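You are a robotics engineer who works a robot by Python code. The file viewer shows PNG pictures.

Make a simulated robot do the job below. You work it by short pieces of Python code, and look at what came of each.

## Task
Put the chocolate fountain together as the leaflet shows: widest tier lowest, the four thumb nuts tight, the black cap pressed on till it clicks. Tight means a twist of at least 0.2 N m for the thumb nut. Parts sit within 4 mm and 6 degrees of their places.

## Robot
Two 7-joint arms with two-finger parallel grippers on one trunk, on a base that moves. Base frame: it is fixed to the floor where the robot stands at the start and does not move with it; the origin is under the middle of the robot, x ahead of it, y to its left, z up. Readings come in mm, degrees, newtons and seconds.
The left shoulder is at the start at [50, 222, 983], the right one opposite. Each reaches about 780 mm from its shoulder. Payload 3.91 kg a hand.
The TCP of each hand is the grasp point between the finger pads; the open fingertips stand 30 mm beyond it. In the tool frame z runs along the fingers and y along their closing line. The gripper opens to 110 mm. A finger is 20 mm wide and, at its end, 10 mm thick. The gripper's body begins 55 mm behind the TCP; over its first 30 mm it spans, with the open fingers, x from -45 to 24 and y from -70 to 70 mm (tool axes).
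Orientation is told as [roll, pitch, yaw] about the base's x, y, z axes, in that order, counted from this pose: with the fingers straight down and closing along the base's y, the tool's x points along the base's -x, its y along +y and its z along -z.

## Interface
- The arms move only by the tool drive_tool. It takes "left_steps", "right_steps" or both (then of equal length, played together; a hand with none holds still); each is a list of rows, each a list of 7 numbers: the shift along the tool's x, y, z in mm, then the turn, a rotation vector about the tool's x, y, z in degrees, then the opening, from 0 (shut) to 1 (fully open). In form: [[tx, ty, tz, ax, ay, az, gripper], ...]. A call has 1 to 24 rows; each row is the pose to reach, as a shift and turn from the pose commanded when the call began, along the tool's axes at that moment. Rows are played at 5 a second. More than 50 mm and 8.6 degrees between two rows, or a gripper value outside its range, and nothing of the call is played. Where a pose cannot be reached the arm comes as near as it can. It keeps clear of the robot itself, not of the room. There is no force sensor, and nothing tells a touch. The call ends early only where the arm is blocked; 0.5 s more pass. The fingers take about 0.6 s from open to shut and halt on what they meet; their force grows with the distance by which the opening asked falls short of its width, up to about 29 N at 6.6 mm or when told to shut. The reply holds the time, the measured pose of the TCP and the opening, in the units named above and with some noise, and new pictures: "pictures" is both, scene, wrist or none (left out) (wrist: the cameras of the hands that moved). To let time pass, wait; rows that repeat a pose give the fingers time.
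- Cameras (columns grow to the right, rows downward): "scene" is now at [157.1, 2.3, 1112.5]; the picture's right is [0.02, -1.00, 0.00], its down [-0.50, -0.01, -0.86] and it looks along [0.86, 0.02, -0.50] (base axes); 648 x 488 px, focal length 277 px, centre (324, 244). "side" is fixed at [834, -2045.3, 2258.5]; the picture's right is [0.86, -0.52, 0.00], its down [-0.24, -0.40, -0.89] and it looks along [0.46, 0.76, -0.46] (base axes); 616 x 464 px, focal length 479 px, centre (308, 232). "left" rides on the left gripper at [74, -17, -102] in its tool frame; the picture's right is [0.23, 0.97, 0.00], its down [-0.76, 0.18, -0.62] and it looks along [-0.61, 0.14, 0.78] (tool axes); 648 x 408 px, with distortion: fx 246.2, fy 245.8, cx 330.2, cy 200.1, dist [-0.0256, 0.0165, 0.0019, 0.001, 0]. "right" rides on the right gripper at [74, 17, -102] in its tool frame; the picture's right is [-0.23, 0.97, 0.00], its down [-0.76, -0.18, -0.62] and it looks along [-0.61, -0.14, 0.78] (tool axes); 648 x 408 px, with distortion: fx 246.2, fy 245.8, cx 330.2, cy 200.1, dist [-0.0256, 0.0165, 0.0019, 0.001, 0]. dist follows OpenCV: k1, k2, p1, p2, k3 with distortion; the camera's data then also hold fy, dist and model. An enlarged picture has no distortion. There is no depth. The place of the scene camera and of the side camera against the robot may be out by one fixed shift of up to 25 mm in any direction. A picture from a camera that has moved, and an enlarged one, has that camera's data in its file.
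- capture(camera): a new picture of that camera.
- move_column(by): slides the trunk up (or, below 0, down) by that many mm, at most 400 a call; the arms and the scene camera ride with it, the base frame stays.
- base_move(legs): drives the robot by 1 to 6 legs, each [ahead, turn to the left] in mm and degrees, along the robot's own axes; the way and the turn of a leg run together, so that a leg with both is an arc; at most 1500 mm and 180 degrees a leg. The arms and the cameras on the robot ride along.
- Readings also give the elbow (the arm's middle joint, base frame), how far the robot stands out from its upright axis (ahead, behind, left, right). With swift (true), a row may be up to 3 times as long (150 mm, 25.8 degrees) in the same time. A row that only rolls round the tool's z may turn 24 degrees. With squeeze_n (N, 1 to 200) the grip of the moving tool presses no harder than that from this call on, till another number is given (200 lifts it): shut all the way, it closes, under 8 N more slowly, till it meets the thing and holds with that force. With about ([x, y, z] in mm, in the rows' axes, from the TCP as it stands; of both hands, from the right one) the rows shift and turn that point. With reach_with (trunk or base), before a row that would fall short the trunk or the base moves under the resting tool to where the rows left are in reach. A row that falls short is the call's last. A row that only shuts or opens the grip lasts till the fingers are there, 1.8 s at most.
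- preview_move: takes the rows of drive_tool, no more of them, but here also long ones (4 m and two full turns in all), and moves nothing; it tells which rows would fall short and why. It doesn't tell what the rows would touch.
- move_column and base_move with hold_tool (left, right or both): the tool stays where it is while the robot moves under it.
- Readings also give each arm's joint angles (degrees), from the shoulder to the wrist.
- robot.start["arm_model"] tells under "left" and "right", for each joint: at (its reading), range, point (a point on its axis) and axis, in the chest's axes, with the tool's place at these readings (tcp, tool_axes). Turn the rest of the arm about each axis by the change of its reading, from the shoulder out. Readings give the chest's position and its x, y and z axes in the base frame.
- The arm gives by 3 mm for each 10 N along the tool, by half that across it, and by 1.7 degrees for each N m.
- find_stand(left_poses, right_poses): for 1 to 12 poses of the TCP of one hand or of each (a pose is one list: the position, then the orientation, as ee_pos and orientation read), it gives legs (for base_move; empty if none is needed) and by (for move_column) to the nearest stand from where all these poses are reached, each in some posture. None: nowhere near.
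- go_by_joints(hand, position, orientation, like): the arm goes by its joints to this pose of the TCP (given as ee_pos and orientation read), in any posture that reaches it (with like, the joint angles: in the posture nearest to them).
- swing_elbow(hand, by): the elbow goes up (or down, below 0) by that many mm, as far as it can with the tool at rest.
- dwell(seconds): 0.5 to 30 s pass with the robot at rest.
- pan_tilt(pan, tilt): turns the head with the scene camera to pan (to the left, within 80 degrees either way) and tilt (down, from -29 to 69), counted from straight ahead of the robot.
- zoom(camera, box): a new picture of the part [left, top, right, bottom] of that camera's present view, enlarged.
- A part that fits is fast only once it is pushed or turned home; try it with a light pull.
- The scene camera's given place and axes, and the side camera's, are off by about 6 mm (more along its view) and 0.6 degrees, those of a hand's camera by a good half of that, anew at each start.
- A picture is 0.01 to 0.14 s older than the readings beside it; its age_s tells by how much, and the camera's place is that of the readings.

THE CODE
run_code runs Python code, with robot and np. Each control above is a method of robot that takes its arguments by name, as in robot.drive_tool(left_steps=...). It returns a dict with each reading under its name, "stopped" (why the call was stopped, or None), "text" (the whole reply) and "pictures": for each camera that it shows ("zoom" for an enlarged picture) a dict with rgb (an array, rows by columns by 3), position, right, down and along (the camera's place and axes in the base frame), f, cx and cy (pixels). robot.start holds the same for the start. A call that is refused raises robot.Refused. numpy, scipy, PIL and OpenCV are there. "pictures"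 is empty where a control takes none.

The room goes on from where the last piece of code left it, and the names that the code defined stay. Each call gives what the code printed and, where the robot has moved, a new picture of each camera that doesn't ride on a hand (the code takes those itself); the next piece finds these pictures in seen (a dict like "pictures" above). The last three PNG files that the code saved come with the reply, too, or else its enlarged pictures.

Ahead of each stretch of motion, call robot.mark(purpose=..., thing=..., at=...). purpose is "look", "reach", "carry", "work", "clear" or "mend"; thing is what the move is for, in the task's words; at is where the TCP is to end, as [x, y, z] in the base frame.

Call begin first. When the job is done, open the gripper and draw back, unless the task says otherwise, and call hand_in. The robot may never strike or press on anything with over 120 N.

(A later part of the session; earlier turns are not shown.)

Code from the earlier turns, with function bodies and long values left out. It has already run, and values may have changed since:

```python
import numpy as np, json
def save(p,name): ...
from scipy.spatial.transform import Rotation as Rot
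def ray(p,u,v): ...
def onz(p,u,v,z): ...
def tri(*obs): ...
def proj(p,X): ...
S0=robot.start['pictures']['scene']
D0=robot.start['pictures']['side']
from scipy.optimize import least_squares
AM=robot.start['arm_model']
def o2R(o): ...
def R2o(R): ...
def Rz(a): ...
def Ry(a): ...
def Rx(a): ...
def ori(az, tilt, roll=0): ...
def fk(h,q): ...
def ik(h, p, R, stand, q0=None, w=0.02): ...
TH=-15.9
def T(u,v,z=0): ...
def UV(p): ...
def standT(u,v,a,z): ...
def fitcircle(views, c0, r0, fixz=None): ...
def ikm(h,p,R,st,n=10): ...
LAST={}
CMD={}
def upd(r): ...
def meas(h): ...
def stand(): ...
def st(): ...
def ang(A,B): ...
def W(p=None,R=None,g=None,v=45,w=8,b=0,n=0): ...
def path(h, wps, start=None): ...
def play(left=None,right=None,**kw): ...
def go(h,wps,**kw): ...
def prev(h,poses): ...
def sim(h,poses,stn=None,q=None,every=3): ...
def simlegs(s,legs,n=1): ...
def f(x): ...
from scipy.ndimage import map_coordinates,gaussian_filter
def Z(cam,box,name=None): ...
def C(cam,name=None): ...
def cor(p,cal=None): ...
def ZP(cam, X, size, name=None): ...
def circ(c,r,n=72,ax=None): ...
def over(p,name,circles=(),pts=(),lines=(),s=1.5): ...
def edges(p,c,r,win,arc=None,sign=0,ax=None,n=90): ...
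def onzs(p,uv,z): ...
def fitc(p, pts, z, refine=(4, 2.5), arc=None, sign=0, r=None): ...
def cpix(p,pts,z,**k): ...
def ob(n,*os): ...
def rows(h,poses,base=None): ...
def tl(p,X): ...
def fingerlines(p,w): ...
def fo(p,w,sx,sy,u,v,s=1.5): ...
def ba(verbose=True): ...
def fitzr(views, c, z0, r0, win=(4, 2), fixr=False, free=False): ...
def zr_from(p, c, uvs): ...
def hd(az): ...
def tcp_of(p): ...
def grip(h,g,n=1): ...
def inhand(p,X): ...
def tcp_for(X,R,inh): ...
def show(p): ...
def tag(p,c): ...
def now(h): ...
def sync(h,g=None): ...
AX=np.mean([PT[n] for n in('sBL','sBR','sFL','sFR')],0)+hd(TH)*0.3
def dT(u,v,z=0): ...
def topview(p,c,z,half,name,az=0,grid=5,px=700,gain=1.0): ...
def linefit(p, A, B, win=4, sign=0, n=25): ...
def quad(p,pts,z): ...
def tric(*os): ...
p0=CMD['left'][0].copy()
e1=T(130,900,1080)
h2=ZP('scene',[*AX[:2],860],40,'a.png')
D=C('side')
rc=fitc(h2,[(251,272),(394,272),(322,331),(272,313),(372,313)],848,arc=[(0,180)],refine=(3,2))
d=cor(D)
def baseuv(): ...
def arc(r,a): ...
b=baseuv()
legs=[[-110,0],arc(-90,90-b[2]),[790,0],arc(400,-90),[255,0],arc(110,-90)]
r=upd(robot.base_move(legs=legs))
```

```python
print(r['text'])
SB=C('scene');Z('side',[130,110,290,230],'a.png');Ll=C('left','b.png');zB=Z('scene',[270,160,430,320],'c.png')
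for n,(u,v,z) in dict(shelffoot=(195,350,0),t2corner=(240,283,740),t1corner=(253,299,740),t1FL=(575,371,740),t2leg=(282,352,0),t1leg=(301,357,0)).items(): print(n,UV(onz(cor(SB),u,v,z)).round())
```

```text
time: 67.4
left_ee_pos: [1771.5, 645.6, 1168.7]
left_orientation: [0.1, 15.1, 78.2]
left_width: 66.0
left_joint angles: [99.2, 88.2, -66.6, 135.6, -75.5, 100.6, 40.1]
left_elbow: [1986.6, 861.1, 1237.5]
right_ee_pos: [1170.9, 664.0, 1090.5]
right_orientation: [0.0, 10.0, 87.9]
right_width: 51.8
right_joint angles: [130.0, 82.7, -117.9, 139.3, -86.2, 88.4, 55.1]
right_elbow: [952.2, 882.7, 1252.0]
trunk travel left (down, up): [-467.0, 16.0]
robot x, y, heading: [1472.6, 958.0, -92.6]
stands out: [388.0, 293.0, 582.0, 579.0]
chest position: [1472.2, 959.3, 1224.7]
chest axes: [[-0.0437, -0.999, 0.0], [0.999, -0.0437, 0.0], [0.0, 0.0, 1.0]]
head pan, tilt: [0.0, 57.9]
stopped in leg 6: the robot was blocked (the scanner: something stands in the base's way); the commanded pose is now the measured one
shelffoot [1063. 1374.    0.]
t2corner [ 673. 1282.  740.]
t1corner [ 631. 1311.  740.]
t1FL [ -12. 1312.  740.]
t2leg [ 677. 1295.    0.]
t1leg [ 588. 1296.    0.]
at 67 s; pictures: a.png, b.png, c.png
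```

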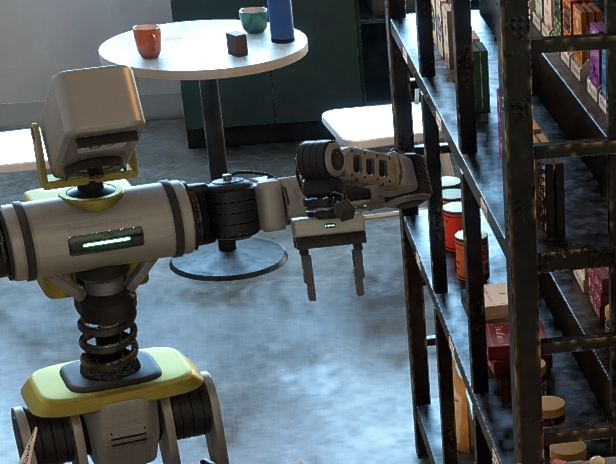

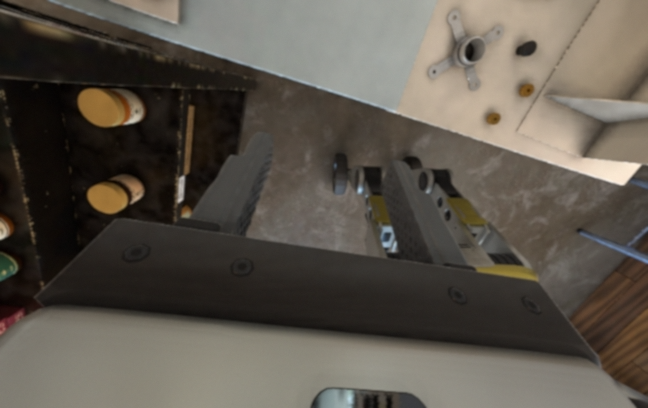

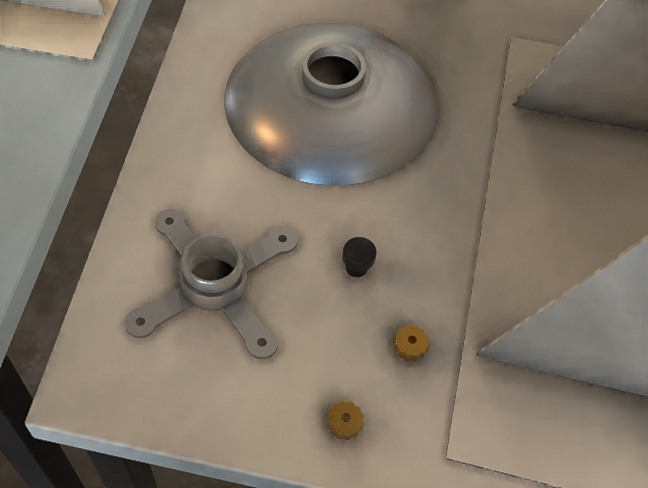

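```python
lp=cor(Ll)
for u,v in[(250,85),(243,120),(238,150),(192,215)]: print('shelf floor',[UV(onz(lp,u,v,z)).round()[:2] for z in (0,100,500)])
d=cor(C('side'))
print('far foot',UV(onz(d,238,230,0)).round(),'top',[ (z,UV(onz(d,264,86,z)).round()[:2],UV(onz(d,228,57,z)).round()[:2]) for z in (1500,1550,1600,1650)])
Ls=Z('left',[420,0,560,135],'a.png');Ds=Z('side',[150,245,205,290],'b.png');Lsh=Z('left',[0,60,330,330],'c.png')
```

```text
shelf floor [array([1088., 1374.]), array([1066., 1370.]), array([ 975., 1354.])]
shelf floor [array([1095., 1539.]), array([1072., 1522.]), array([ 979., 1455.])]
shelf floor [array([1097., 1693.]), array([1074., 1664.]), array([ 980., 1549.])]
shelf floor [array([1293., 2129.]), array([1254., 2066.]), array([1100., 1815.])]
far foot [1053. 2983.    0.] top [(1500, array([1320., 2632.]), array([1235., 4518.])), (1550, array([1272., 2362.]), array([1193., 4124.])), (1600, array([1225., 2092.]), array([1151., 3729.])), (1650, array([1178., 1822.]), array([1110., 3335.]))]
at 67 s; pictures: a.png, b.png, c.png
```

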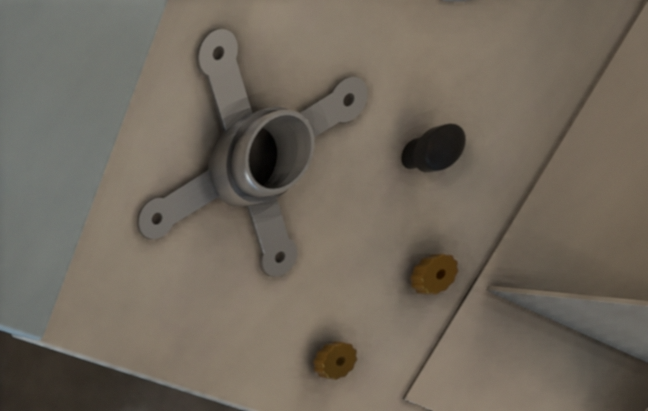

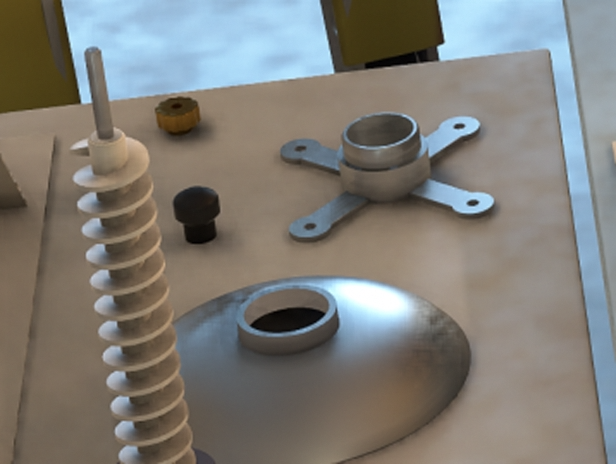

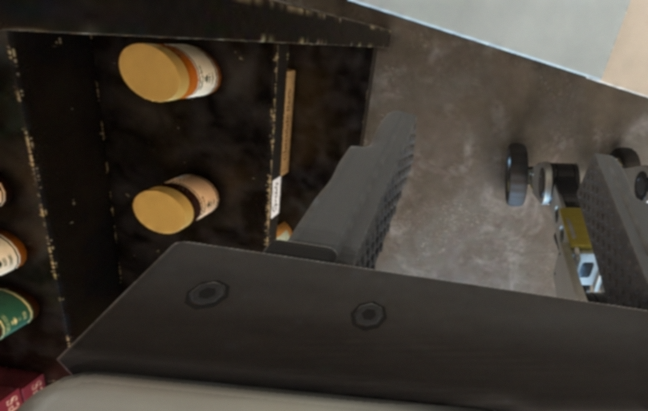

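```python
zB['loose']=1.5
print('nut3');tric((zB,346,417),(Ls,340,361));tric((zB,346,417),(Ds,177,106));tric((Ds,177,106),(Ls,340,361))
print('nut4');tric((zB,412,339),(Ls,440,274))
print('cap');tric((zB,359,249),(Ds,196,196),(Ls,447,146))
for a,b,c in [((169,221),(218,52),(474,202)),((282,238),(348,99),(309,226)),((261,342),(280,257),(300,149)),((140,321),(156,218),(459,126))]:
    tric((zB,*a),(Ls,*b),(Ds,*c));tric((Ls,*b),(Ds,*c))
print('spider top');tric((zB,211,257),(Ls,280,149),(Ds,380,130))
zL=Z('scene',[370,70,520,350],'a.png');zD=Z('side',[100,215,160,300],'b.png');zL2=Z('left',[500,40,648,200],'c.png')
```

```text
nut3
  tri [ 412.1 1263.9  756.4] [0.9, 0.9]
  tri [ 413.4 1262.8  755.7] [1.5, 1.5]
  tri [ 413.8 1264.3  755.8] [1.3, 1.3]
nut4
  tri [ 375.  1194.3  756.7] [0.8, 0.8]
cap
  tri [ 425.2 1132.6  767.2] [1.0, 1.6, 1.0]
  tri [ 580.2 1124.3  743.6] [1.4, 0.8, 2.0]
  tri [ 581.  1124.7  743.8] [1.3, 1.3]
  tri [ 486.5 1120.9  743.9] [1.0, 0.8, 1.0]
  tri [ 487.  1121.5  743.6] [0.7, 0.7]
  tri [ 483.2 1214.3  743.5] [0.8, 1.2, 1.5]
  tri [ 483.4 1214.9  743.3] [1.3, 1.3]
  tri [ 576.8 1217.5  743.5] [1.3, 1.0, 1.4]
  tri [ 577.3 1218.3  743.2] [1.0, 1.0]
spider top
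  tri [ 532.1 1168.4  775. ] [0.9, 0.4, 1.2]
at 67 s; pictures: a.png, b.png, c.png
```

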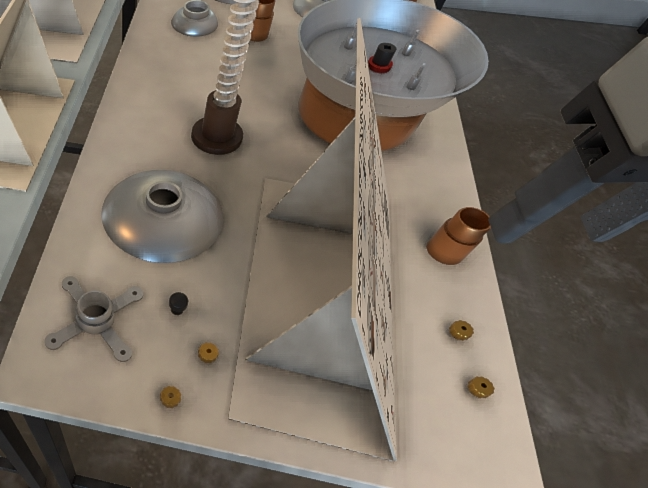

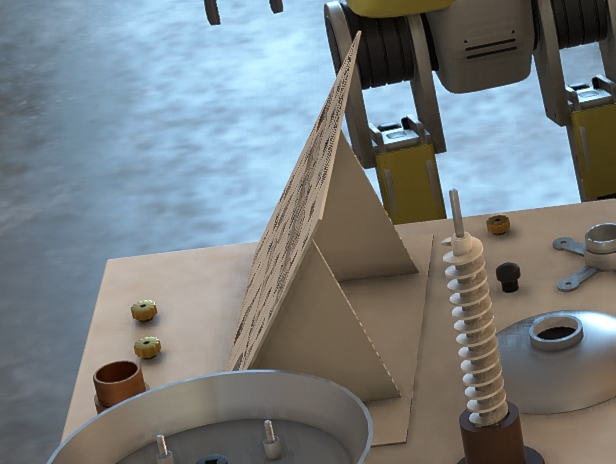

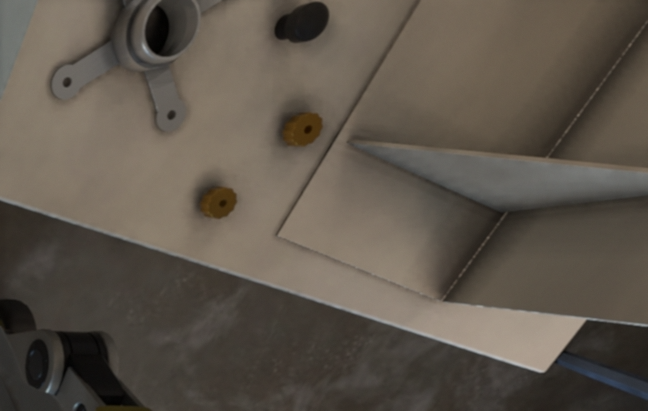

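```python
tL=tric((zL,354,319),(zD,359,32));tR=tric((zL,359,19),(zD,321,220));tS=tric((zL,246,358),(zD,418,272));tS2=tric((zL,267,217),(zD,400,396));tS3=tric((zL,355,117),(zD,314,240));bL=onz(cor(zL),396,459,741);print(UV(bL))
def patch(A,B,Cc,D,s=12):
    n=int(np.linalg.norm(B-A)/s)+2;m=int(np.linalg.norm(D-A)/s)+2;a,b=np.meshgrid(np.linspace(0,1,n),np.linspace(0,1,m));a=a.ravel()[:,None];b=b.ravel()[:,None]
    return (1-a)*(1-b)*A+a*(1-b)*B+a*b*Cc+(1-a)*b*D
bR=bL+(tR-tL);OBST={}
OBST['leaflet']=np.vstack([patch(bL,bR,tR,tL)]+[patch(T(140,UV(s)[1],741),s,T(UV(tS3)[0],UV(s)[1],tS3[2]),T(UV(tS3)[0],UV(s)[1],tS3[2])) for s in (tS,tS2)])
def cyl(u,v,r0,r1,z0,z1): return np.vstack([circ(T(u,v,z),r,max(12,int(r/1.5))) for z,r in zip(np.linspace(z0,z1,int((z1-z0)/10)+2),np.linspace(r0,r1,int((z1-z0)/10)+2))])
OBST['bowl']=np.vstack([cyl(177.5,663,118,141,838,879),cyl(177.5,663,100,100,740,838)])
OBST['auger']=np.vstack([cyl(414,768,18,18,810,1025),cyl(414,768,4,4,1025,1066),cyl(414,768,25,25,750,812),cyl(414,768,40,40,740,752)])
OBST['shelf']=patch(T(1055,1360,600),T(1055,2400,600),T(1055,2400,1600),T(1055,1360,1600),30)
BOX=dict(body=([-24,-68,-125],[24,68,-55]),block=([-46,-22,-110],[-20,22,-52]),cam=([62,-42,-135],[112,42,-85]))
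def dseg(P,A,B):
    t=np.clip((P-A)@(B-A)/((B-A)@(B-A)),0,1);return np.linalg.norm(P-A-t[:,None]*(B-A),axis=1).min()
def clear(h,p,R,g,el,wr,stn,names=None):
    sh=np.array([stn[0],stn[1],stn[3]])+Rz(stn[2])@[50,222 if h=='left' else -222,0];out=[]
    for n,P in OBST.items():
        if names and n not in names: continue
        Q=(P-p)@R;w=g*55;d=dict(upper=dseg(P,sh,el)-55,elbow=np.linalg.norm(P-el,axis=1).min()-68,fore=dseg(P,el,wr)-45,wrist=np.linalg.norm(P-wr,axis=1).min()-56,neck=dseg(P,p-R[:,2]*125,wr)-45)
        B=dict(BOX);B['f1']=([-10,w,-55],[10,w+16,30]);B['f2']=([-10,-w-16,-55],[10,-w,30])
        B['cam']=([62,-42,-135],[112,8,-85]) if h=='left' else ([62,-8,-135],[112,42,-85])
        for k,(lo,hi) in B.items(): d[k]=np.linalg.norm(np.maximum(np.maximum(lo-Q,Q-hi),0),axis=1).min()
        k=min(d,key=d.get);out.append((round(d[k]),n,k))
    return min(out)
def swivel(h,p,R,stn,g=.4,q0=None):
    # postures along the self-motion, by elbow height
    q=np.array(LAST[h+'_joint angles'] if q0 is None else q0,float);q,e,el,wr=ik(h,p,R,stn,q,w=.01);seen_=set()
    Rb=Rz(stn[2]);o=np.array([stn[0],stn[1],stn[3]]);pc=Rb.T@(p-o);Rc=Rb.T@R;rg=np.array(AM[h]['range'])
    for dz in (-120,-80,-40,0,40,80):
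        def f(x):
            a,B,P=fk(h,x);return np.r_[a-pc,Rot.from_matrix(B@Rc.T).as_rotvec()*200,0.05*(P[3][2]+stn[3]-el[2]-dz)]
        s=least_squares(f,np.clip(q,rg[:,0]+1.1,rg[:,1]-1.1),bounds=(rg[:,0]+1,rg[:,1]-1));P=fk(h,s.x)[2]@Rb.T+o
        if round(P[3][2]/10) in seen_: continue
        seen_.add(round(P[3][2]/10));print('  ',s.x.round(),round(np.linalg.norm(s.fun[:6]),1),'el',UV(P[3]).round(),clear(h,p,R,g,P[3],P[5],stn))
N3=T(413.5,1263.7,755.8);N4=T(375.5,1194.5,755.8);SP=T(532,1169.5,775)
sB=stand()
for n,h,p,R in [('n3 a','right',N3+[0,0,15],ori(TH-110,25,180)),('n3 b','right',N3+[0,0,15],ori(TH-130,30,180)),('n3 c','right',N3+[0,0,17],ori(TH+0,0,180)),('n4','left',N4+[0,0,17],ori(TH-10,0,180)),('sp','right',SP,ori(TH+2,0,180))]:
    print(n);swivel(h,p,R,sB)
```

```text
tri [ 298.9 1273.6 1003.8] [1.2, 1.2]
  tri [ 281.2  855.5 1003.8] [1.7, 1.7]
  tri [ 326.3 1187.   744.2] [1.0, 1.0]
  tri [314.2 937.8 743.4] [0.9, 0.9]
  tri [260.3 940.6 936.1] [0.9, 0.9]
[ 145.3 1276.4  741. ]
n3 a
   [  39.   19.  -95.  102. -163.   95.  123.] 0.1 el [ 162. 1292. 1001.] (-7, 'leaflet', 'fore')
   [  48.   18. -105.  102. -155.   92.  131.] 0.0 el [ 176. 1262. 1029.] (-24, 'leaflet', 'fore')
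   [  60.   14. -118.  102. -146.   86.  142.] 0.0 el [ 205. 1231. 1069.] (-31, 'leaflet', 'fore')
   [  70.    7. -130.  102. -138.   79.  151.] 0.0 el [ 241. 1214. 1109.] (-1, 'leaflet', 'fore')
   [  78.   -2. -140.  102. -131.   70.  161.] 0.0 el [ 285. 1210. 1149.] (32, 'leaflet', 'fore')
n3 b
   [  37.   13.  -91.   95. -163.  105.  138.] 0.1 el [ 193. 1304.  988.] (-5, 'leaflet', 'fore')
   [  49.   11. -105.   95. -149.  100.  149.] 0.0 el [ 211. 1263. 1027.] (-32, 'leaflet', 'fore')
   [  60.    7. -118.   95. -137.   93.  159.] 0.0 el [ 238. 1236. 1067.] (-19, 'leaflet', 'fore')
   [  69.    1. -129.   95. -127.   84.  167.] 0.0 el [ 273. 1222. 1107.] (17, 'leaflet', 'fore')
   [  75.   -4. -136.   95. -121.   78.  171.] 0.1 el [ 298. 1220. 1132.] (40, 'leaflet', 'fore')
n3 c
   [  41.   26.  -85.  101. -136.   82.   -1.] 0.0 el [ 131. 1282. 1018.] (-41, 'leaflet', 'fore')
   [  54.   26. -100.  101. -129.   73.    7.] 0.0 el [ 142. 1245. 1058.] (-39, 'leaflet', 'fore')
   [  65.   22. -114.  101. -122.   64.   14.] 0.0 el [ 162. 1218. 1098.] (-26, 'leaflet', 'fore')
   [  75.   17. -127.  101. -116.   54.   21.] 0.0 el [ 193. 1200. 1138.] (-5, 'leaflet', 'fore')
   [  84.    9. -139.  101. -111.   43.   27.] 0.0 el [ 234. 1193. 1178.] (18, 'leaflet', 'fore')
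   [  88.    3. -146.  101. -108.   36.   31.] 0.0 el [ 263. 1196. 1200.] (31, 'leaflet', 'fore')
n4
   [  32.  -18.  -56.   55. -163.   88.  122.] 0.2 el [ 564. 1412.  994.] (27, 'leaflet', 'block')
   [  40.  -14.  -70.   55. -147.   84.  130.] 0.0 el [ 587. 1386. 1010.] (27, 'leaflet', 'block')
   [  53.  -12.  -93.   55. -124.   75.  140.] 0.0 el [ 604. 1348. 1050.] (27, 'leaflet', 'block')
   [  63.  -14. -111.   55. -105.   65.  144.] 0.0 el [ 600. 1324. 1090.] (27, 'leaflet', 'block')
   [  73.  -19. -128.   55.  -86.   54.  146.] 0.0 el [ 581. 1310. 1130.] (27, 'leaflet', 'block')
sp
   [  38.   -4.  -57.   60. -151.   87.  -29.] 0.0 el [ 281. 1308. 1000.] (-31, 'leaflet', 'elbow')
   [  51.    0.  -81.   60. -128.   77.  -18.] 0.0 el [ 269. 1262. 1040.] (-21, 'leaflet', 'elbow')
   [  62.    0. -100.   60. -111.   68.  -13.] 0.0 el [ 276. 1237. 1080.] (11, 'leaflet', 'elbow')
   [  71.   -3. -118.   60.  -94.   58.  -10.] 0.0 el [ 294. 1223. 1120.] (48, 'leaflet', 'elbow')
   [  80.  -10. -137.   60.  -73.   46.  -12.] 0.0 el [ 326. 1224. 1160.] (89, 'leaflet', 'fore')
   [  84.  -14. -146.   60.  -62.   41.  -15.] 0.1 el [ 344. 1230. 1176.] (105, 'leaflet', 'fore')
at 67 s; pictures: none, as the robot has not moved
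```

```python
def chk(h,poses,every=4,names=None):
    stn=stand();q=LAST[h+'_joint angles'];worst=(999,)
    for i,(p,R,g) in enumerate(poses):
        q,e,el,wr=ik(h,p,R,stn,q,w=0.01);c=clear(h,p,R,g,el,wr,stn,names);worst=min(worst,(*c,i))
        if e>1 or i==len(poses)-1 or (every and i%every==0): print(' ',i,q,e,'el',UV(el).round(),c)
    print(' worst',worst);prev(h,poses)
def clnow(h):
    stn=stand();q=LAST[h+'_joint angles'];P=fk(h,q)[2]@Rz(stn[2]).T+[stn[0],stn[1],stn[3]];print(h,'clearance',clear(h,*meas(h),LAST[h+'_width']/110,np.array(LAST[h+'_elbow']),P[5],stn))
Rn=ori(TH-10,0,180);e1=N4+dT(12,2,90)
pl=path('left',[W(T(470,1225,960),ori(TH-22,3,180),0.5,v=40,b=2),W(e1,Rn,0.48,v=28)]);print(len(pl));chk('left',pl)
```

```text
16
  0 [ 97.  82. -69. 138. -79.  99.  55.] 0.0 el [ 928. 1595. 1239.] (59, 'shelf', 'elbow')
  4 [ 89.  47. -82. 134. -95.  97. 109.] 0.0 el [ 880. 1424. 1222.] (107, 'shelf', 'elbow')
  8 [  79.   18.  -89.  109. -104.   94.  139.] 0.0 el [ 768. 1329. 1169.] (152, 'leaflet', 'block')
  12 [  70.    3.  -93.   88. -111.   86.  147.] 0.0 el [ 692. 1314. 1123.] (80, 'leaflet', 'block')
  15 [  64.   -6.  -96.   72. -114.   80.  148.] 0.0 el [ 642. 1319. 1095.] (41, 'leaflet', 'wrist')
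 worst (41, 'leaflet', 'wrist', 15)
every row is in reach
at 67 s; pictures: scene, side
```

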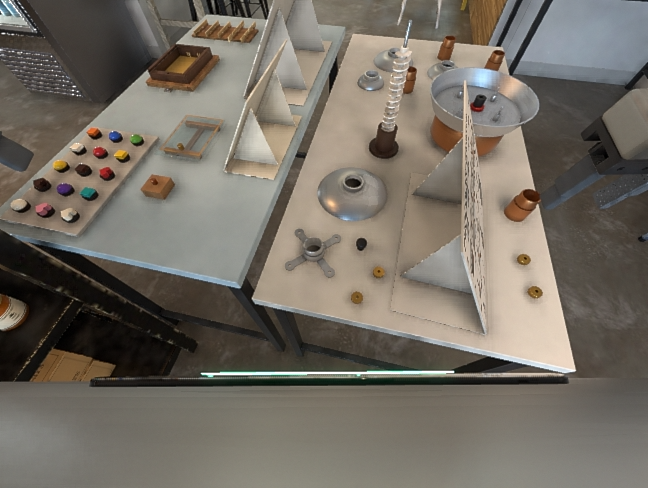

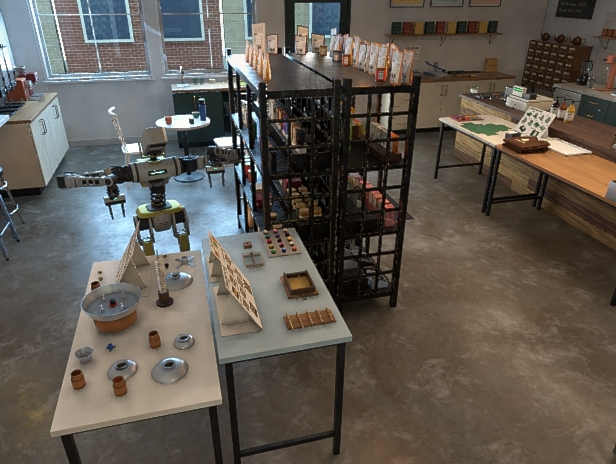

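```python
robot.mark(purpose='reach',thing='thumb nut',at=e1.round().tolist())
r=play(left=pl);st();clnow('left')
n1_=ZP('left',N4,45,'a.png');Lp=C('left','b.png')
print(proj(cor(n1_),N4))
```

```text
left [1350.2, 591.4, 844.7] uv [ 386.7 1198.2] [-0.3, 0.2, 154.3] w 53.3 q [63.8, -6.4, -95.2, 71.4, -114.2, 80.5, 147.8] elb [ 642. 1321. 1091.] dev [-0.3  1.8 -1.1] [ 0.2 -0.3  0.2]
right [1171.0, 663.9, 1090.5] uv [ 194.5 1218.8] [0.0, 10.0, 87.9] w 51.8 q [130.1, 82.7, -117.7, 139.3, -86.0, 88.6, 55.1] elb [ -75. 1370. 1253.] dev [-0.5 -0.9  0.8] [ 0.   0.2 -0.1]
t 71.1 base [1472.6, 958.0, -92.6] chest [1472.6, 960.4, 1224.3] head [0.0, 57.9]
left clearance (39, 'leaflet', 'wrist')
[[324.18276907 206.39211477]]
at 71 s; pictures: scene, side, a.png, b.png
```

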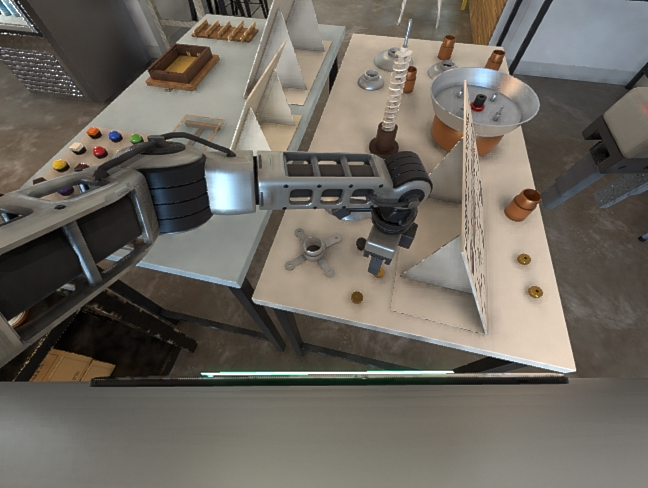

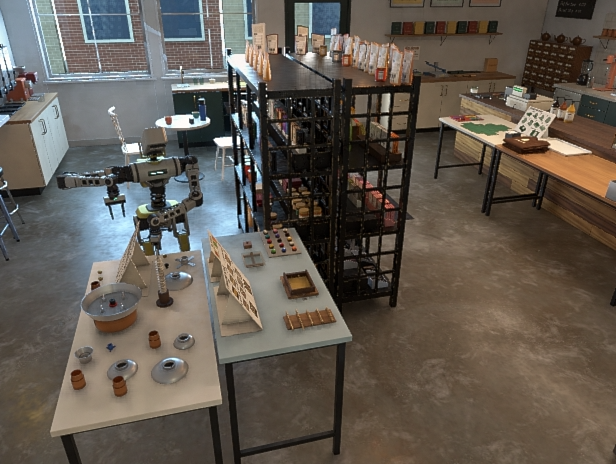

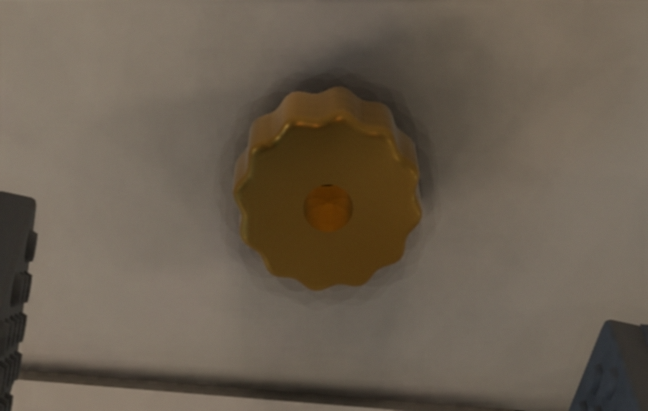

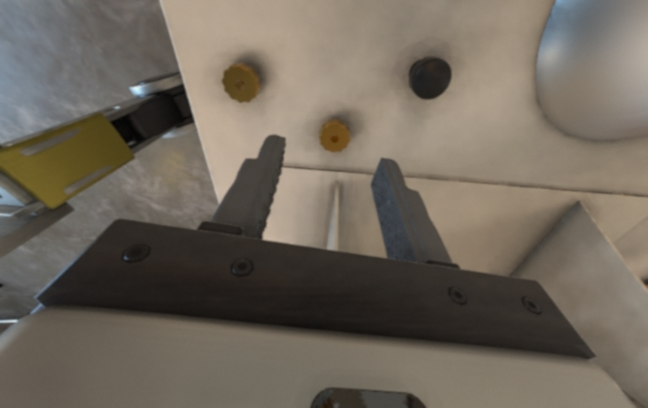

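```python
c,r_,e=fitc(n1_,[(304,208),(352,208),(328,185),(328,232)],755.8,refine=(2.5,1.5));print(UV(c),r_,e);N4=c
def lobes(p,c):
    # outline of the nut's top on the side away from the camera: radius and lobe phase
    pc=cor(p);a0=np.degrees(np.arctan2(*(c-pc['position'])[1::-1]));A=np.arange(-75,76,2.)+a0;rr=np.arange(10,16,.05);im=gaussian_filter(p['rgb'][...,2].astype(float),1);out=[]
    for a in A:
        uv=proj(pc,c-[0,0,.7]+rr[:,None]*hd(a));out.append(rr[np.argmax(np.gradient(map_coordinates(im,[uv[:,1]-.5,uv[:,0]-.5],order=1)))])
    out=np.array(out);k=np.sum((out-out.mean())*np.exp(12j*np.radians(A-TH)));ph=np.degrees(np.angle(k))/12
    print('  nut r',np.percentile(out,[10,90]).round(2),'lobe at',round(ph%30,1));return ph%30
ph=lobes(n1_,c);topview(n1_,c,755.3,18,'a.png')
az=ph+15+30*np.round((-10-ph-15)/30);print(az)
sync('left');Rn=ori(TH+az,0,180);g1=np.array([*c[:2],775.5])
pl=path('left',[W(g1+[0,0,28],Rn,0.42,v=18,w=5,b=.5),W(g1,v=9.5)]);chk('left',pl)
robot.mark(purpose='reach',thing='thumb nut',at=g1.round().tolist())
r=play(left=pl);st();clnow('left');n2_=ZP('left',N4,55,'b.png');print(inhand(n2_,N4))
```

```text
[ 375.2 1193.9  755.8] 3.3895191464880865 0.017856566755123593
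  nut r [11.8 12.7] lobe at 25.2
-19.84492759568017
  0 [  62.   -8.  -97.   68. -115.   78.  143.] 0.0 el [ 631. 1325. 1087.] (32, 'leaflet', 'wrist')
  4 [  58.  -12. -100.   57. -116.   72.  133.] 0.0 el [ 608. 1334. 1071.] (28, 'leaflet', 'block')
  5 [  57.  -13. -100.   55. -116.   71.  132.] 0.0 el [ 605. 1337. 1067.] (26, 'leaflet', 'block')
 worst (25, 'leaflet', 'wrist', 2)
every row is in reach
left [1335.6, 589.7, 776.3] uv [ 373.2 1192.6] [0.1, -0.2, 144.0] w 46.3 q [57.3, -12.8, -99.7, 55.2, -116.1, 71.1, 131.5] elb [ 606. 1339. 1064.] dev [-2.4 -0.8  0.8] [ 0.   0.2 -0.3]
right [1170.9, 664.0, 1090.5] uv [ 194.4 1218.9] [0.0, 10.0, 87.9] w 51.8 q [130.1, 82.7, -117.7, 139.3, -86.0, 88.6, 55.1] elb [ -75. 1370. 1253.] dev [-0.6 -0.8  0.8] [ 0.   0.2 -0.1]
t 72.9 base [1472.6, 958.0, -92.6] chest [1472.6, 960.4, 1224.3] head [0.0, 57.9]
left clearance (24, 'leaflet', 'block')
[ 0.9090368  -0.70670987 21.07111038]
at 73 s; pictures: scene, side, a.png, b.png
```

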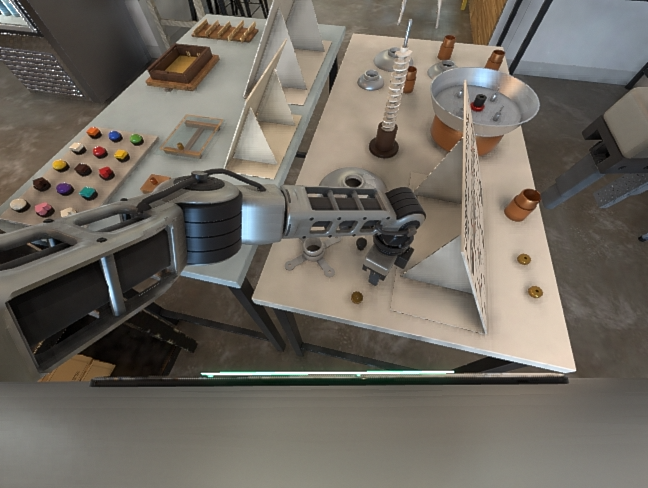

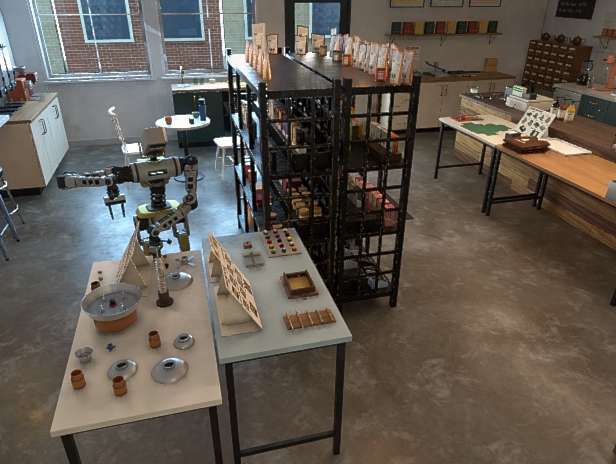

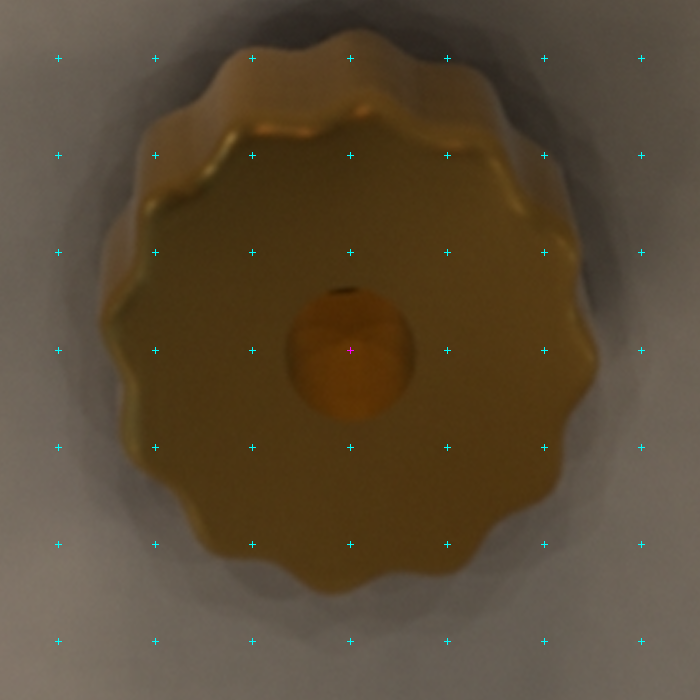

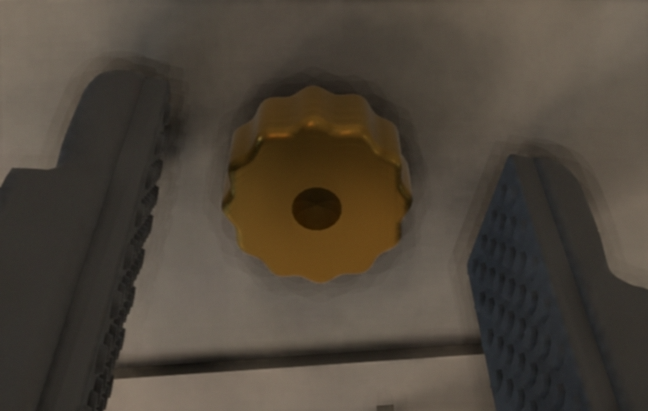

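```python
c,r_,e=fitc(n2_,[(292,208),(341,208),(317,187),(317,230)],755.8,refine=(2.5,1.5));print(UV(c),r_,e,inhand(n2_,c))
d=inhand(n2_,c);R=CMD['left'][1];p=CMD['left'][0]+R@[d[0],d[1],0.7]
r=play(left=[(p,R,0.3),(p,R,0)],squeeze_n=25);st()
n3_=ZP('left',c,40,'a.png')
c,r_,e=fitc(n3_,circ(c,3.4,6)[:,:2]*0+proj(cor(n3_),circ(c,3.4,6)),755.8,refine=(14,8,3,1.5));print(UV(c),r_,e,inhand(n3_,c));over(n3_,'a.png',circles=[(c,r_),(c,12.7)])
```

```text
[ 374.9 1195.   755.8] 3.37311129786759 0.009140875252633851 [ 0.26057171 -1.60643073 21.07082874]
left [1338.5, 590.6, 775.3] uv [ 375.7 1194.2] [0.1, -0.2, 144.1] w 24.3 q [57.2, -12.3, -99.8, 55.8, -116.3, 71.0, 131.8] elb [ 604. 1338. 1063.] dev [-0.6 -1.   0.5] [ 0.   0.2 -0.2]
right [1170.9, 664.0, 1090.5] uv [ 194.4 1218.9] [0.0, 10.0, 87.9] w 51.8 q [130.1, 82.7, -117.7, 139.3, -85.9, 88.6, 55.1] elb [ -75. 1370. 1253.] dev [-0.6 -0.8  0.8] [ 0.   0.2 -0.1]
t 74.0 base [1472.6, 958.0, -92.6] chest [1472.6, 960.4, 1224.3] head [0.0, 57.9]
[ 375.7 1194.3  755.8] 3.319853831389285 0.00877182018813949 [ 0.84660211 -0.12447754 17.78329157]
at 74 s; pictures: scene, side, a.png
```

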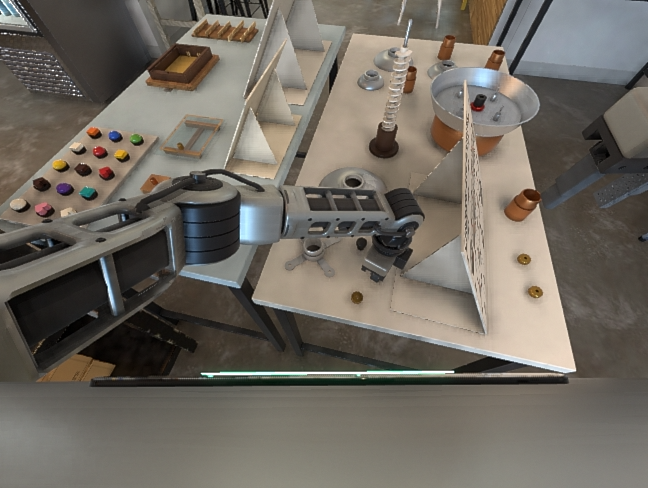

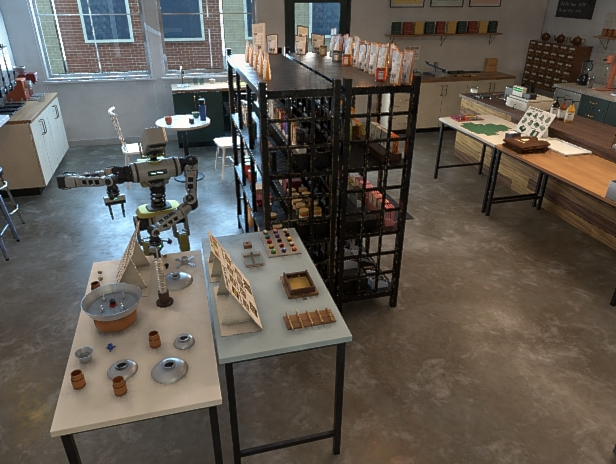

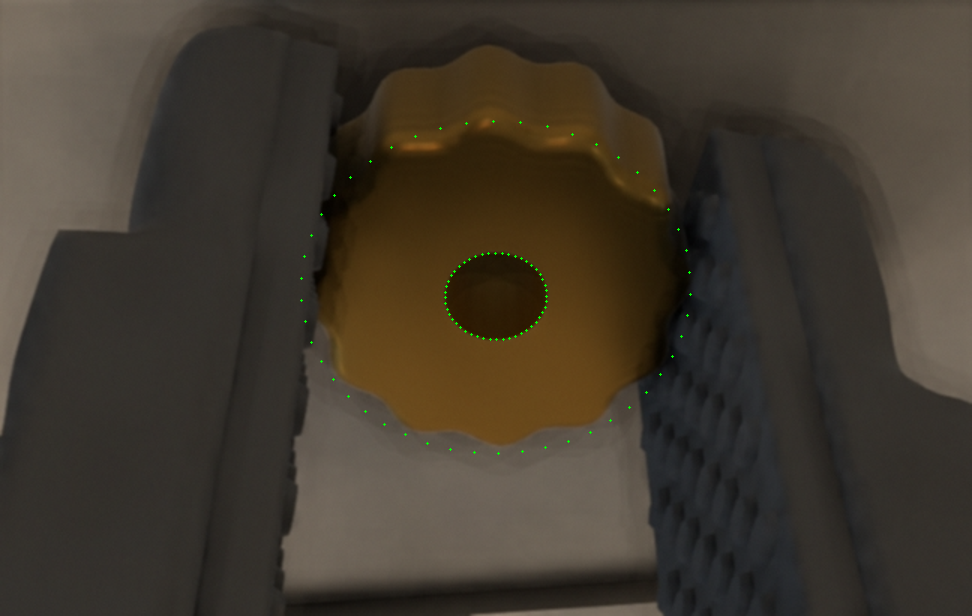

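```python
def byr(p,c,r,rtrue):
    # move a fitted circle along the camera's ray until it has its known radius
    o=cor(p)['position'];return o+(np.array(c)-o)*rtrue/r
nutT={'left':inhand(n3_,byr(n3_,c,r_,3.39))};print(nutT)
def BR(x,y,z): s=stand();return np.array([s[0],s[1],0])+Rz(s[2])@[x,y,z]
sync('right');p0=CMD['left'][0].copy();eL=BR(320,260,1100)
pl=path('left',[W(p0+dT(3,0,25),v=14,b=.5),W(p0+dT(50,10,130),ori(TH-25,0,180),v=38,b=1.5),W(eL,ori(stand()[2]-15,0,180),v=42)]);print(len(pl));chk('left',pl)
Rs=ori(TH+2.1,0,180);e1=SP+[0,0,95]
pr=path('right',[W(n=6),W(T(440,1190,1075),ori(TH-20,3,180),0.8,v=36,b=2),W(e1,Rs,0.75,v=32)]);print(len(pr));chk('right',pr,2)
for a,b in zip(pl[::2],pr[::2]): print(round(np.linalg.norm((a[0]-b[0])[:2])),end=' ')
```

```text
{'left': array([-0.61454483,  0.23200852, 20.19381273])}
14
  0 [  59.  -11.  -99.   59. -116.   73.  134.] 0.0 el [ 613. 1333. 1072.] (30, 'leaflet', 'wrist')
  4 [  71.    5.  -93.   89. -109.   85.  136.] 0.0 el [ 703. 1317. 1127.] (89, 'leaflet', 'block')
  8 [ 81.  33. -88. 118. -99.  91. 107.] 0.0 el [ 832. 1372. 1182.] (156, 'shelf', 'elbow')
  12 [ 89.  64. -78. 131. -84.  98.  60.] 0.0 el [ 916. 1502. 1225.] (71, 'shelf', 'elbow')
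  13 [ 91.  71. -76. 131. -80. 101.  46.] 0.0 el [ 925. 1539. 1231.] (63, 'shelf', 'elbow')
 worst (30, 'leaflet', 'wrist', 0)
every row is in reach
21
  0 [ 130.   83. -118.  139.  -86.   88.   55.] 0.0 el [ -75. 1372. 1253.] (82, 'leaflet', 'f2')
  2 [ 130.   83. -118.  139.  -86.   88.   55.] 0.0 el [ -75. 1372. 1253.] (82, 'leaflet', 'f2')
  4 [ 130.   83. -118.  139.  -86.   88.   55.] 0.0 el [ -75. 1372. 1253.] (82, 'leaflet', 'f2')
  6 [ 127.   73. -117.  138.  -84.   83.   54.] 0.0 el [ -54. 1338. 1279.] (59, 'leaflet', 'f2')
  8 [ 122.   56. -114.  131.  -81.   77.   47.] 0.0 el [   5. 1277. 1312.] (54, 'leaflet', 'f1')
  10 [ 116.   41. -110.  121.  -78.   74.   36.] 0.0 el [  74. 1234. 1324.] (58, 'leaflet', 'f1')
  12 [ 111.   28. -108.  111.  -76.   74.   22.] 0.0 el [ 136. 1210. 1315.] (109, 'leaflet', 'f1')
  14 [ 105.   21. -110.  103.  -80.   71.   17.] 0.0 el [ 178. 1198. 1293.] (136, 'leaflet', 'block')
  16 [  99.   15. -112.   96.  -84.   68.   11.] 0.0 el [ 210. 1191. 1262.] (143, 'leaflet', 'block')
  18 [  92.    8. -114.   87.  -87.   65.    4.] 0.0 el [ 243. 1192. 1227.] (139, 'leaflet', 'fore')
  20 [  85.    2. -116.   75.  -88.   63.   -5.] 0.0 el [ 276. 1200. 1189.] (112, 'leaflet', 'fore')
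 worst (47, 'leaflet', 'f1', 9)
right hand would fall short: row 14, 15, 16, 17, 18, 19, 20, 21 (row 14: the arm would meet the other arm; short by 18.0 mm and 2.0 degrees; another posture of the arm reaches the last pose; with reach_with the robot looks for a place from which the rows are in reach)
185 204 242 269 271 278 299
at 74 s; pictures: scene, side
```

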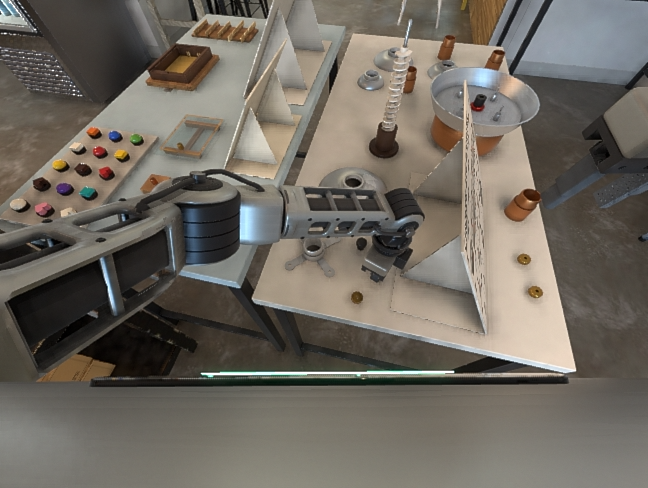

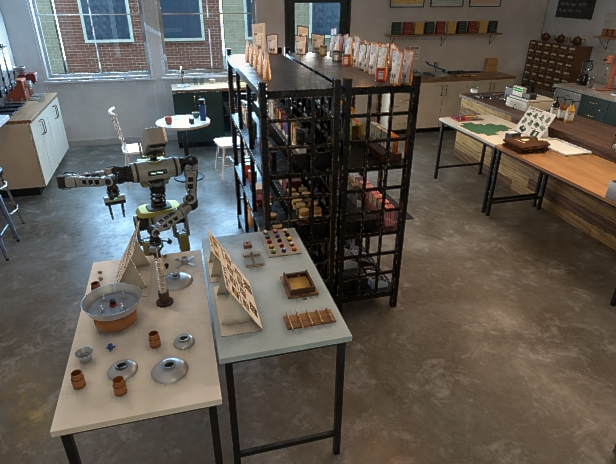

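```python
def prev2(left,right):
    N=max(len(left),len(right));l=left+[left[-1]]*(N-len(left));r_=right+[right[-1]]*(N-len(right));k=int(np.ceil(N/24))
    t=robot.preview_move(left_steps=rows('left',l[::-1][::k][::-1]),right_steps=rows('right',r_[::-1][::k][::-1]))['text'];print(t);return t.startswith('every')
if prev2(pl,pr):
    robot.mark(purpose='reach',thing='spider (right hand), with the thumb nut lifted clear in the left',at=e1.round().tolist())
    r=play(left=pl,right=pr);st();clnow('right')
    s1=ZP('right',SP-[0,0,20],150,'a.png');s2=ZP('scene',SP,150,'b.png')
```

```text
every row is in reach
left [1719.8, 628.1, 1097.7] uv [ 732.1 1334.7] [0.5, 0.1, 72.4] w 24.3 q [91.3, 71.6, -77.3, 130.8, -80.2, 99.8, 45.0] elb [ 928. 1545. 1232.] dev [ 2.  -0.8 -2.3] [ 0.1  0.5 -0. ]
right [1480.6, 522.7, 869.4] uv [ 531.  1167.8] [-0.3, -0.1, 166.1] w 82.8 q [85.1, 1.4, -117.3, 74.8, -87.3, 62.5, -4.7] elb [ 279. 1198. 1192.] dev [-1.4 -1.3 -0.6] [ 0.3  0.  -0.1]
t 78.8 base [1472.6, 958.0, -92.6] chest [1473.5, 959.6, 1226.6] head [0.0, 57.9]
right clearance (114, 'leaflet', 'fore')
at 79 s; pictures: scene, side, a.png, b.png
```

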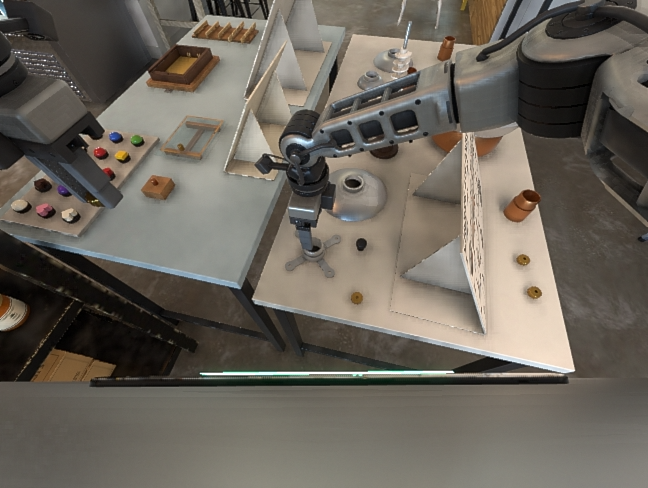

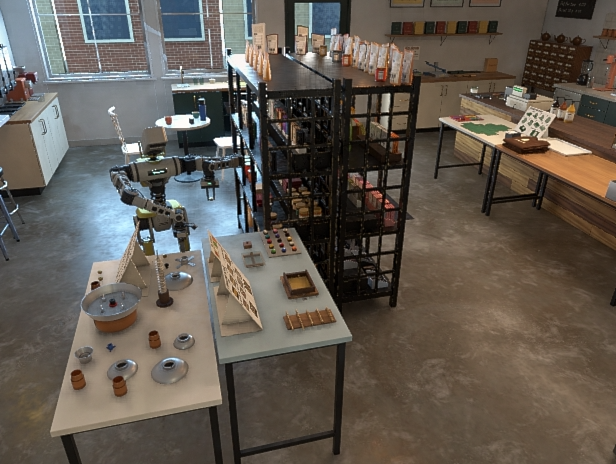

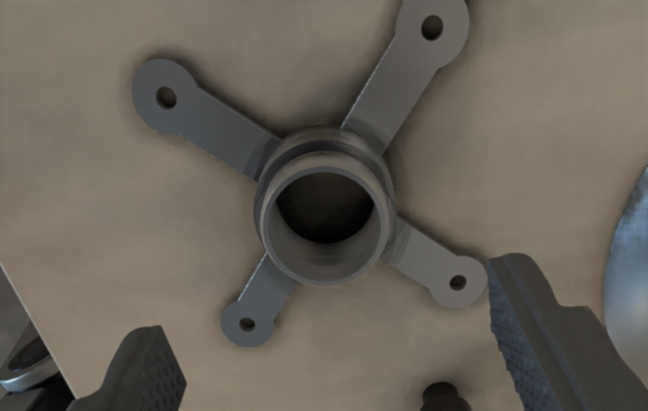

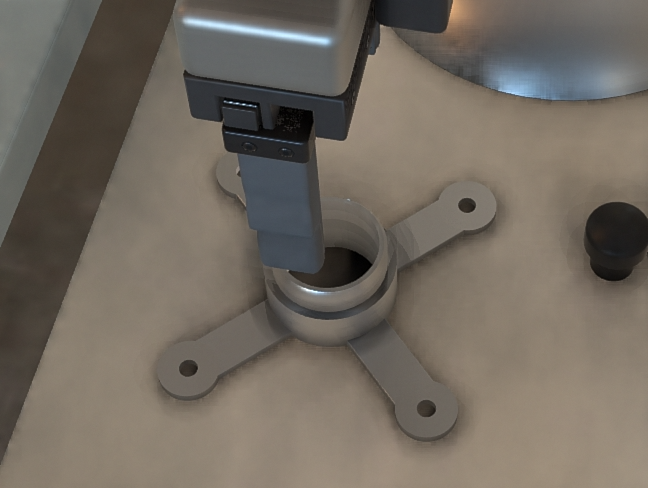

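```python
def hole(p,uv,z,r=3.6,refine=(5,2.5,1.5),**k):
    pc=cor(p);c=onz(pc,*uv,z);return fitc(p,proj(pc,circ(c,r,8)),z,refine=refine,**k)
def sq(H):
    H=np.array(H);c=H.mean(0);d=H-c;a=np.degrees(np.angle(np.sum(np.exp(4j*(np.arctan2(d[:,1],d[:,0])-np.radians(TH+45))))))/4
    print('  square',UV(c),'angle',round(a,2),'radii',np.linalg.norm(d[:,:2],axis=1).round(2));return c,a
H=[hole(s1,uv,743.5) for uv in[(166,97),(432,27),(458,283),(247,324)]];print([round(h[1],2) for h in H]);c,a=sq([h[0] for h in H])
t=fitc(s1,[(273,225),(380,222),(325,170),(326,276)],775,refine=(3,2));print('top',UV(t[0]),t[1:])
fitzr([(s2,[(30,150)],0)],c,762,26,win=(5,2))
sync('right');Rs=ori(TH+a,0,180);g1=np.array([*c[:2],777.5])
pr=path('right',[W(g1+[0,0,30],Rs,0.68,v=21,b=.5),W(g1,v=10)]);chk('right',pr,2)
robot.mark(purpose='reach',thing='spider',at=g1.round().tolist())
r=play(right=pr);st();clnow('right');s3=C('right','a.png')
```

```text
[3.54, 3.54, 3.49, 3.47]
  square [ 531.1 1169.4  743.5] angle 2.03 radii [66.26 66.36 66.32 66.44]
top [ 531.3 1169.4  775. ] (19.44894943252721, 0.03852722824498045)
  z 765.91 r 27.91 off [-0. -0.] err 0.09 31
  0 [  83.    0. -118.   72.  -88.   61.   -6.] 0.0 el [ 282. 1203. 1179.] (101, 'leaflet', 'fore')
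  2 [  78.   -2. -121.   66.  -90.   57.   -7.] 0.0 el [ 291. 1212. 1153.] (78, 'leaflet', 'fore')
  4 [  75.   -3. -121.   62.  -90.   56.   -9.] 0.0 el [ 296. 1219. 1138.] (66, 'leaflet', 'fore')
  5 [  73.   -4. -122.   60.  -90.   55.  -10.] 0.0 el [ 299. 1222. 1131.] (59, 'leaflet', 'elbow')
 worst (59, 'leaflet', 'elbow', 5)
every row is in reach
left [1719.9, 628.1, 1097.7] uv [ 732.2 1334.8] [0.5, 0.1, 72.4] w 24.3 q [91.3, 71.6, -77.3, 130.8, -80.2, 99.8, 45.0] elb [ 928. 1545. 1232.] dev [ 2.1 -0.8 -2.3] [ 0.1  0.5 -0. ]
right [1482.0, 523.1, 778.7] uv [ 532.2 1168.6] [0.2, -0.2, 166.6] w 74.8 q [72.9, -3.7, -121.1, 60.0, -91.2, 56.2, -10.2] elb [ 301. 1219. 1130.] dev [ 0.8 -1.1  1.2] [-0.1  0.2  0.5]
t 80.6 base [1472.6, 958.0, -92.6] chest [1473.5, 959.6, 1226.6] head [0.0, 57.9]
right clearance (58, 'leaflet', 'elbow')
at 81 s; pictures: scene, side, a.png
```

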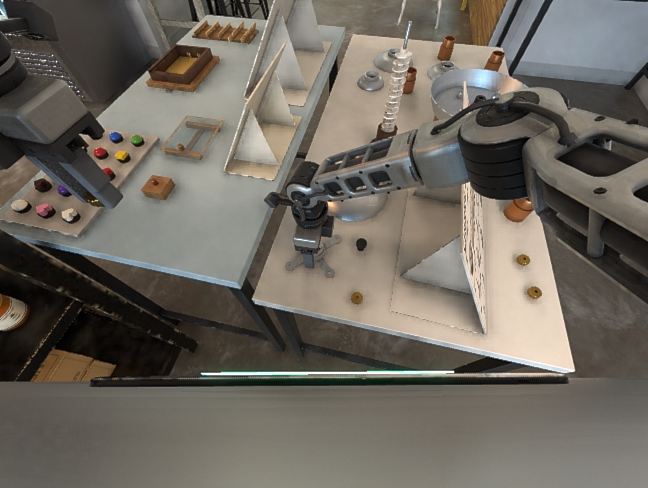

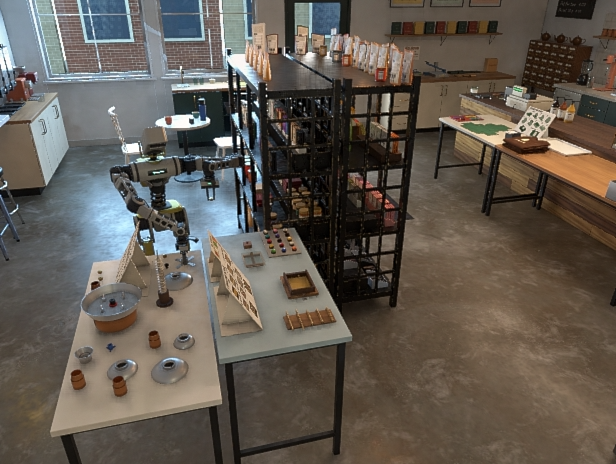

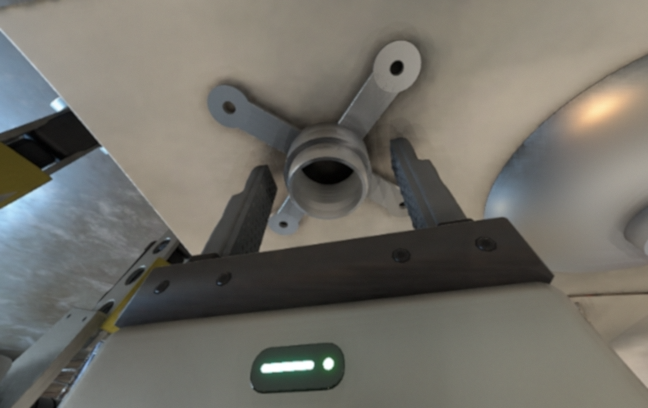

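```python
r=play(right=grip('right',0),squeeze_n=200);print(LAST['right_width'])
s4=Z('right',[180,20,460,196],'a.png');pc=cor(s4)
cand=[h[0] for h in H[:2]];H2=[hole(s4,proj(pc,x)[0],743.5,refine=(8,4,2)) for x in cand];print([(UV(h[0]),round(h[1],2)) for h in H2])
o=pc['position'];k=66.35*2**.5/np.linalg.norm(H2[0][0]-H2[1][0]);hs=[inhand(s4,o+(h[0]-o)*k) for h in H2];print(k,hs)
m=(hs[0]+hs[1])/2;e=hs[1]-hs[0];e/=np.linalg.norm(e);spT=m-np.cross(e,[0,0,1.])*66.35/2**.5;spA=np.degrees(np.arctan2(-e[0],e[1]));print('spider in hand',spT,spA)
p0=CMD['right'][0].copy();eR=BR(330,-230,1100)
pr=path('right',[W(p0+[0,0,25],v=14,b=.5),W(p0+dT(-25,10,290),ori(TH-15,0,180),v=42,b=1.5),W(eR,ori(stand()[2],0,180),v=40)]);chk('right',pr,3)
```

```text
51.8
[(array([ 576.3, 1218. ,  743.5]), 3.6), (array([ 579.6, 1124.8,  743.5]), 3.58)]
1.0055600215079208 [array([ 46.80953965, -46.74408433,  34.84237147]), array([46.18522223, 47.086906  , 34.82045548])]
spider in hand [-0.41811423 -0.14074788 34.83141348] 0.3812197372447463
  0 [  75.   -2. -121.   63.  -91.   57.   -9.] 0.0 el [ 294. 1217. 1139.] (66, 'leaflet', 'fore')
  3 [  89.    4. -116.   81.  -87.   64.    3.] 0.0 el [ 264. 1195. 1211.] (128, 'leaflet', 'fore')
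  6 [ 103.   11. -108.   91.  -78.   74.   12.] 0.0 el [ 231. 1195. 1285.] (179, 'leaflet', 'block')
  9 [ 111.   23. -107.  105.  -73.   78.   30.] 0.0 el [ 164. 1206. 1321.] (142, 'leaflet', 'f1')
  12 [ 118.   41. -111.  120.  -73.   79.   49.] 0.0 el [  71. 1238. 1329.] (65, 'leaflet', 'f1')
  15 [ 125.   62. -115.  129.  -74.   85.   63.] 0.0 el [ -18. 1300. 1309.] (70, 'leaflet', 'f2')
 worst (58, 'leaflet', 'f1', 13)
every row is in reach
at 82 s; pictures: scene, side, a.png
```

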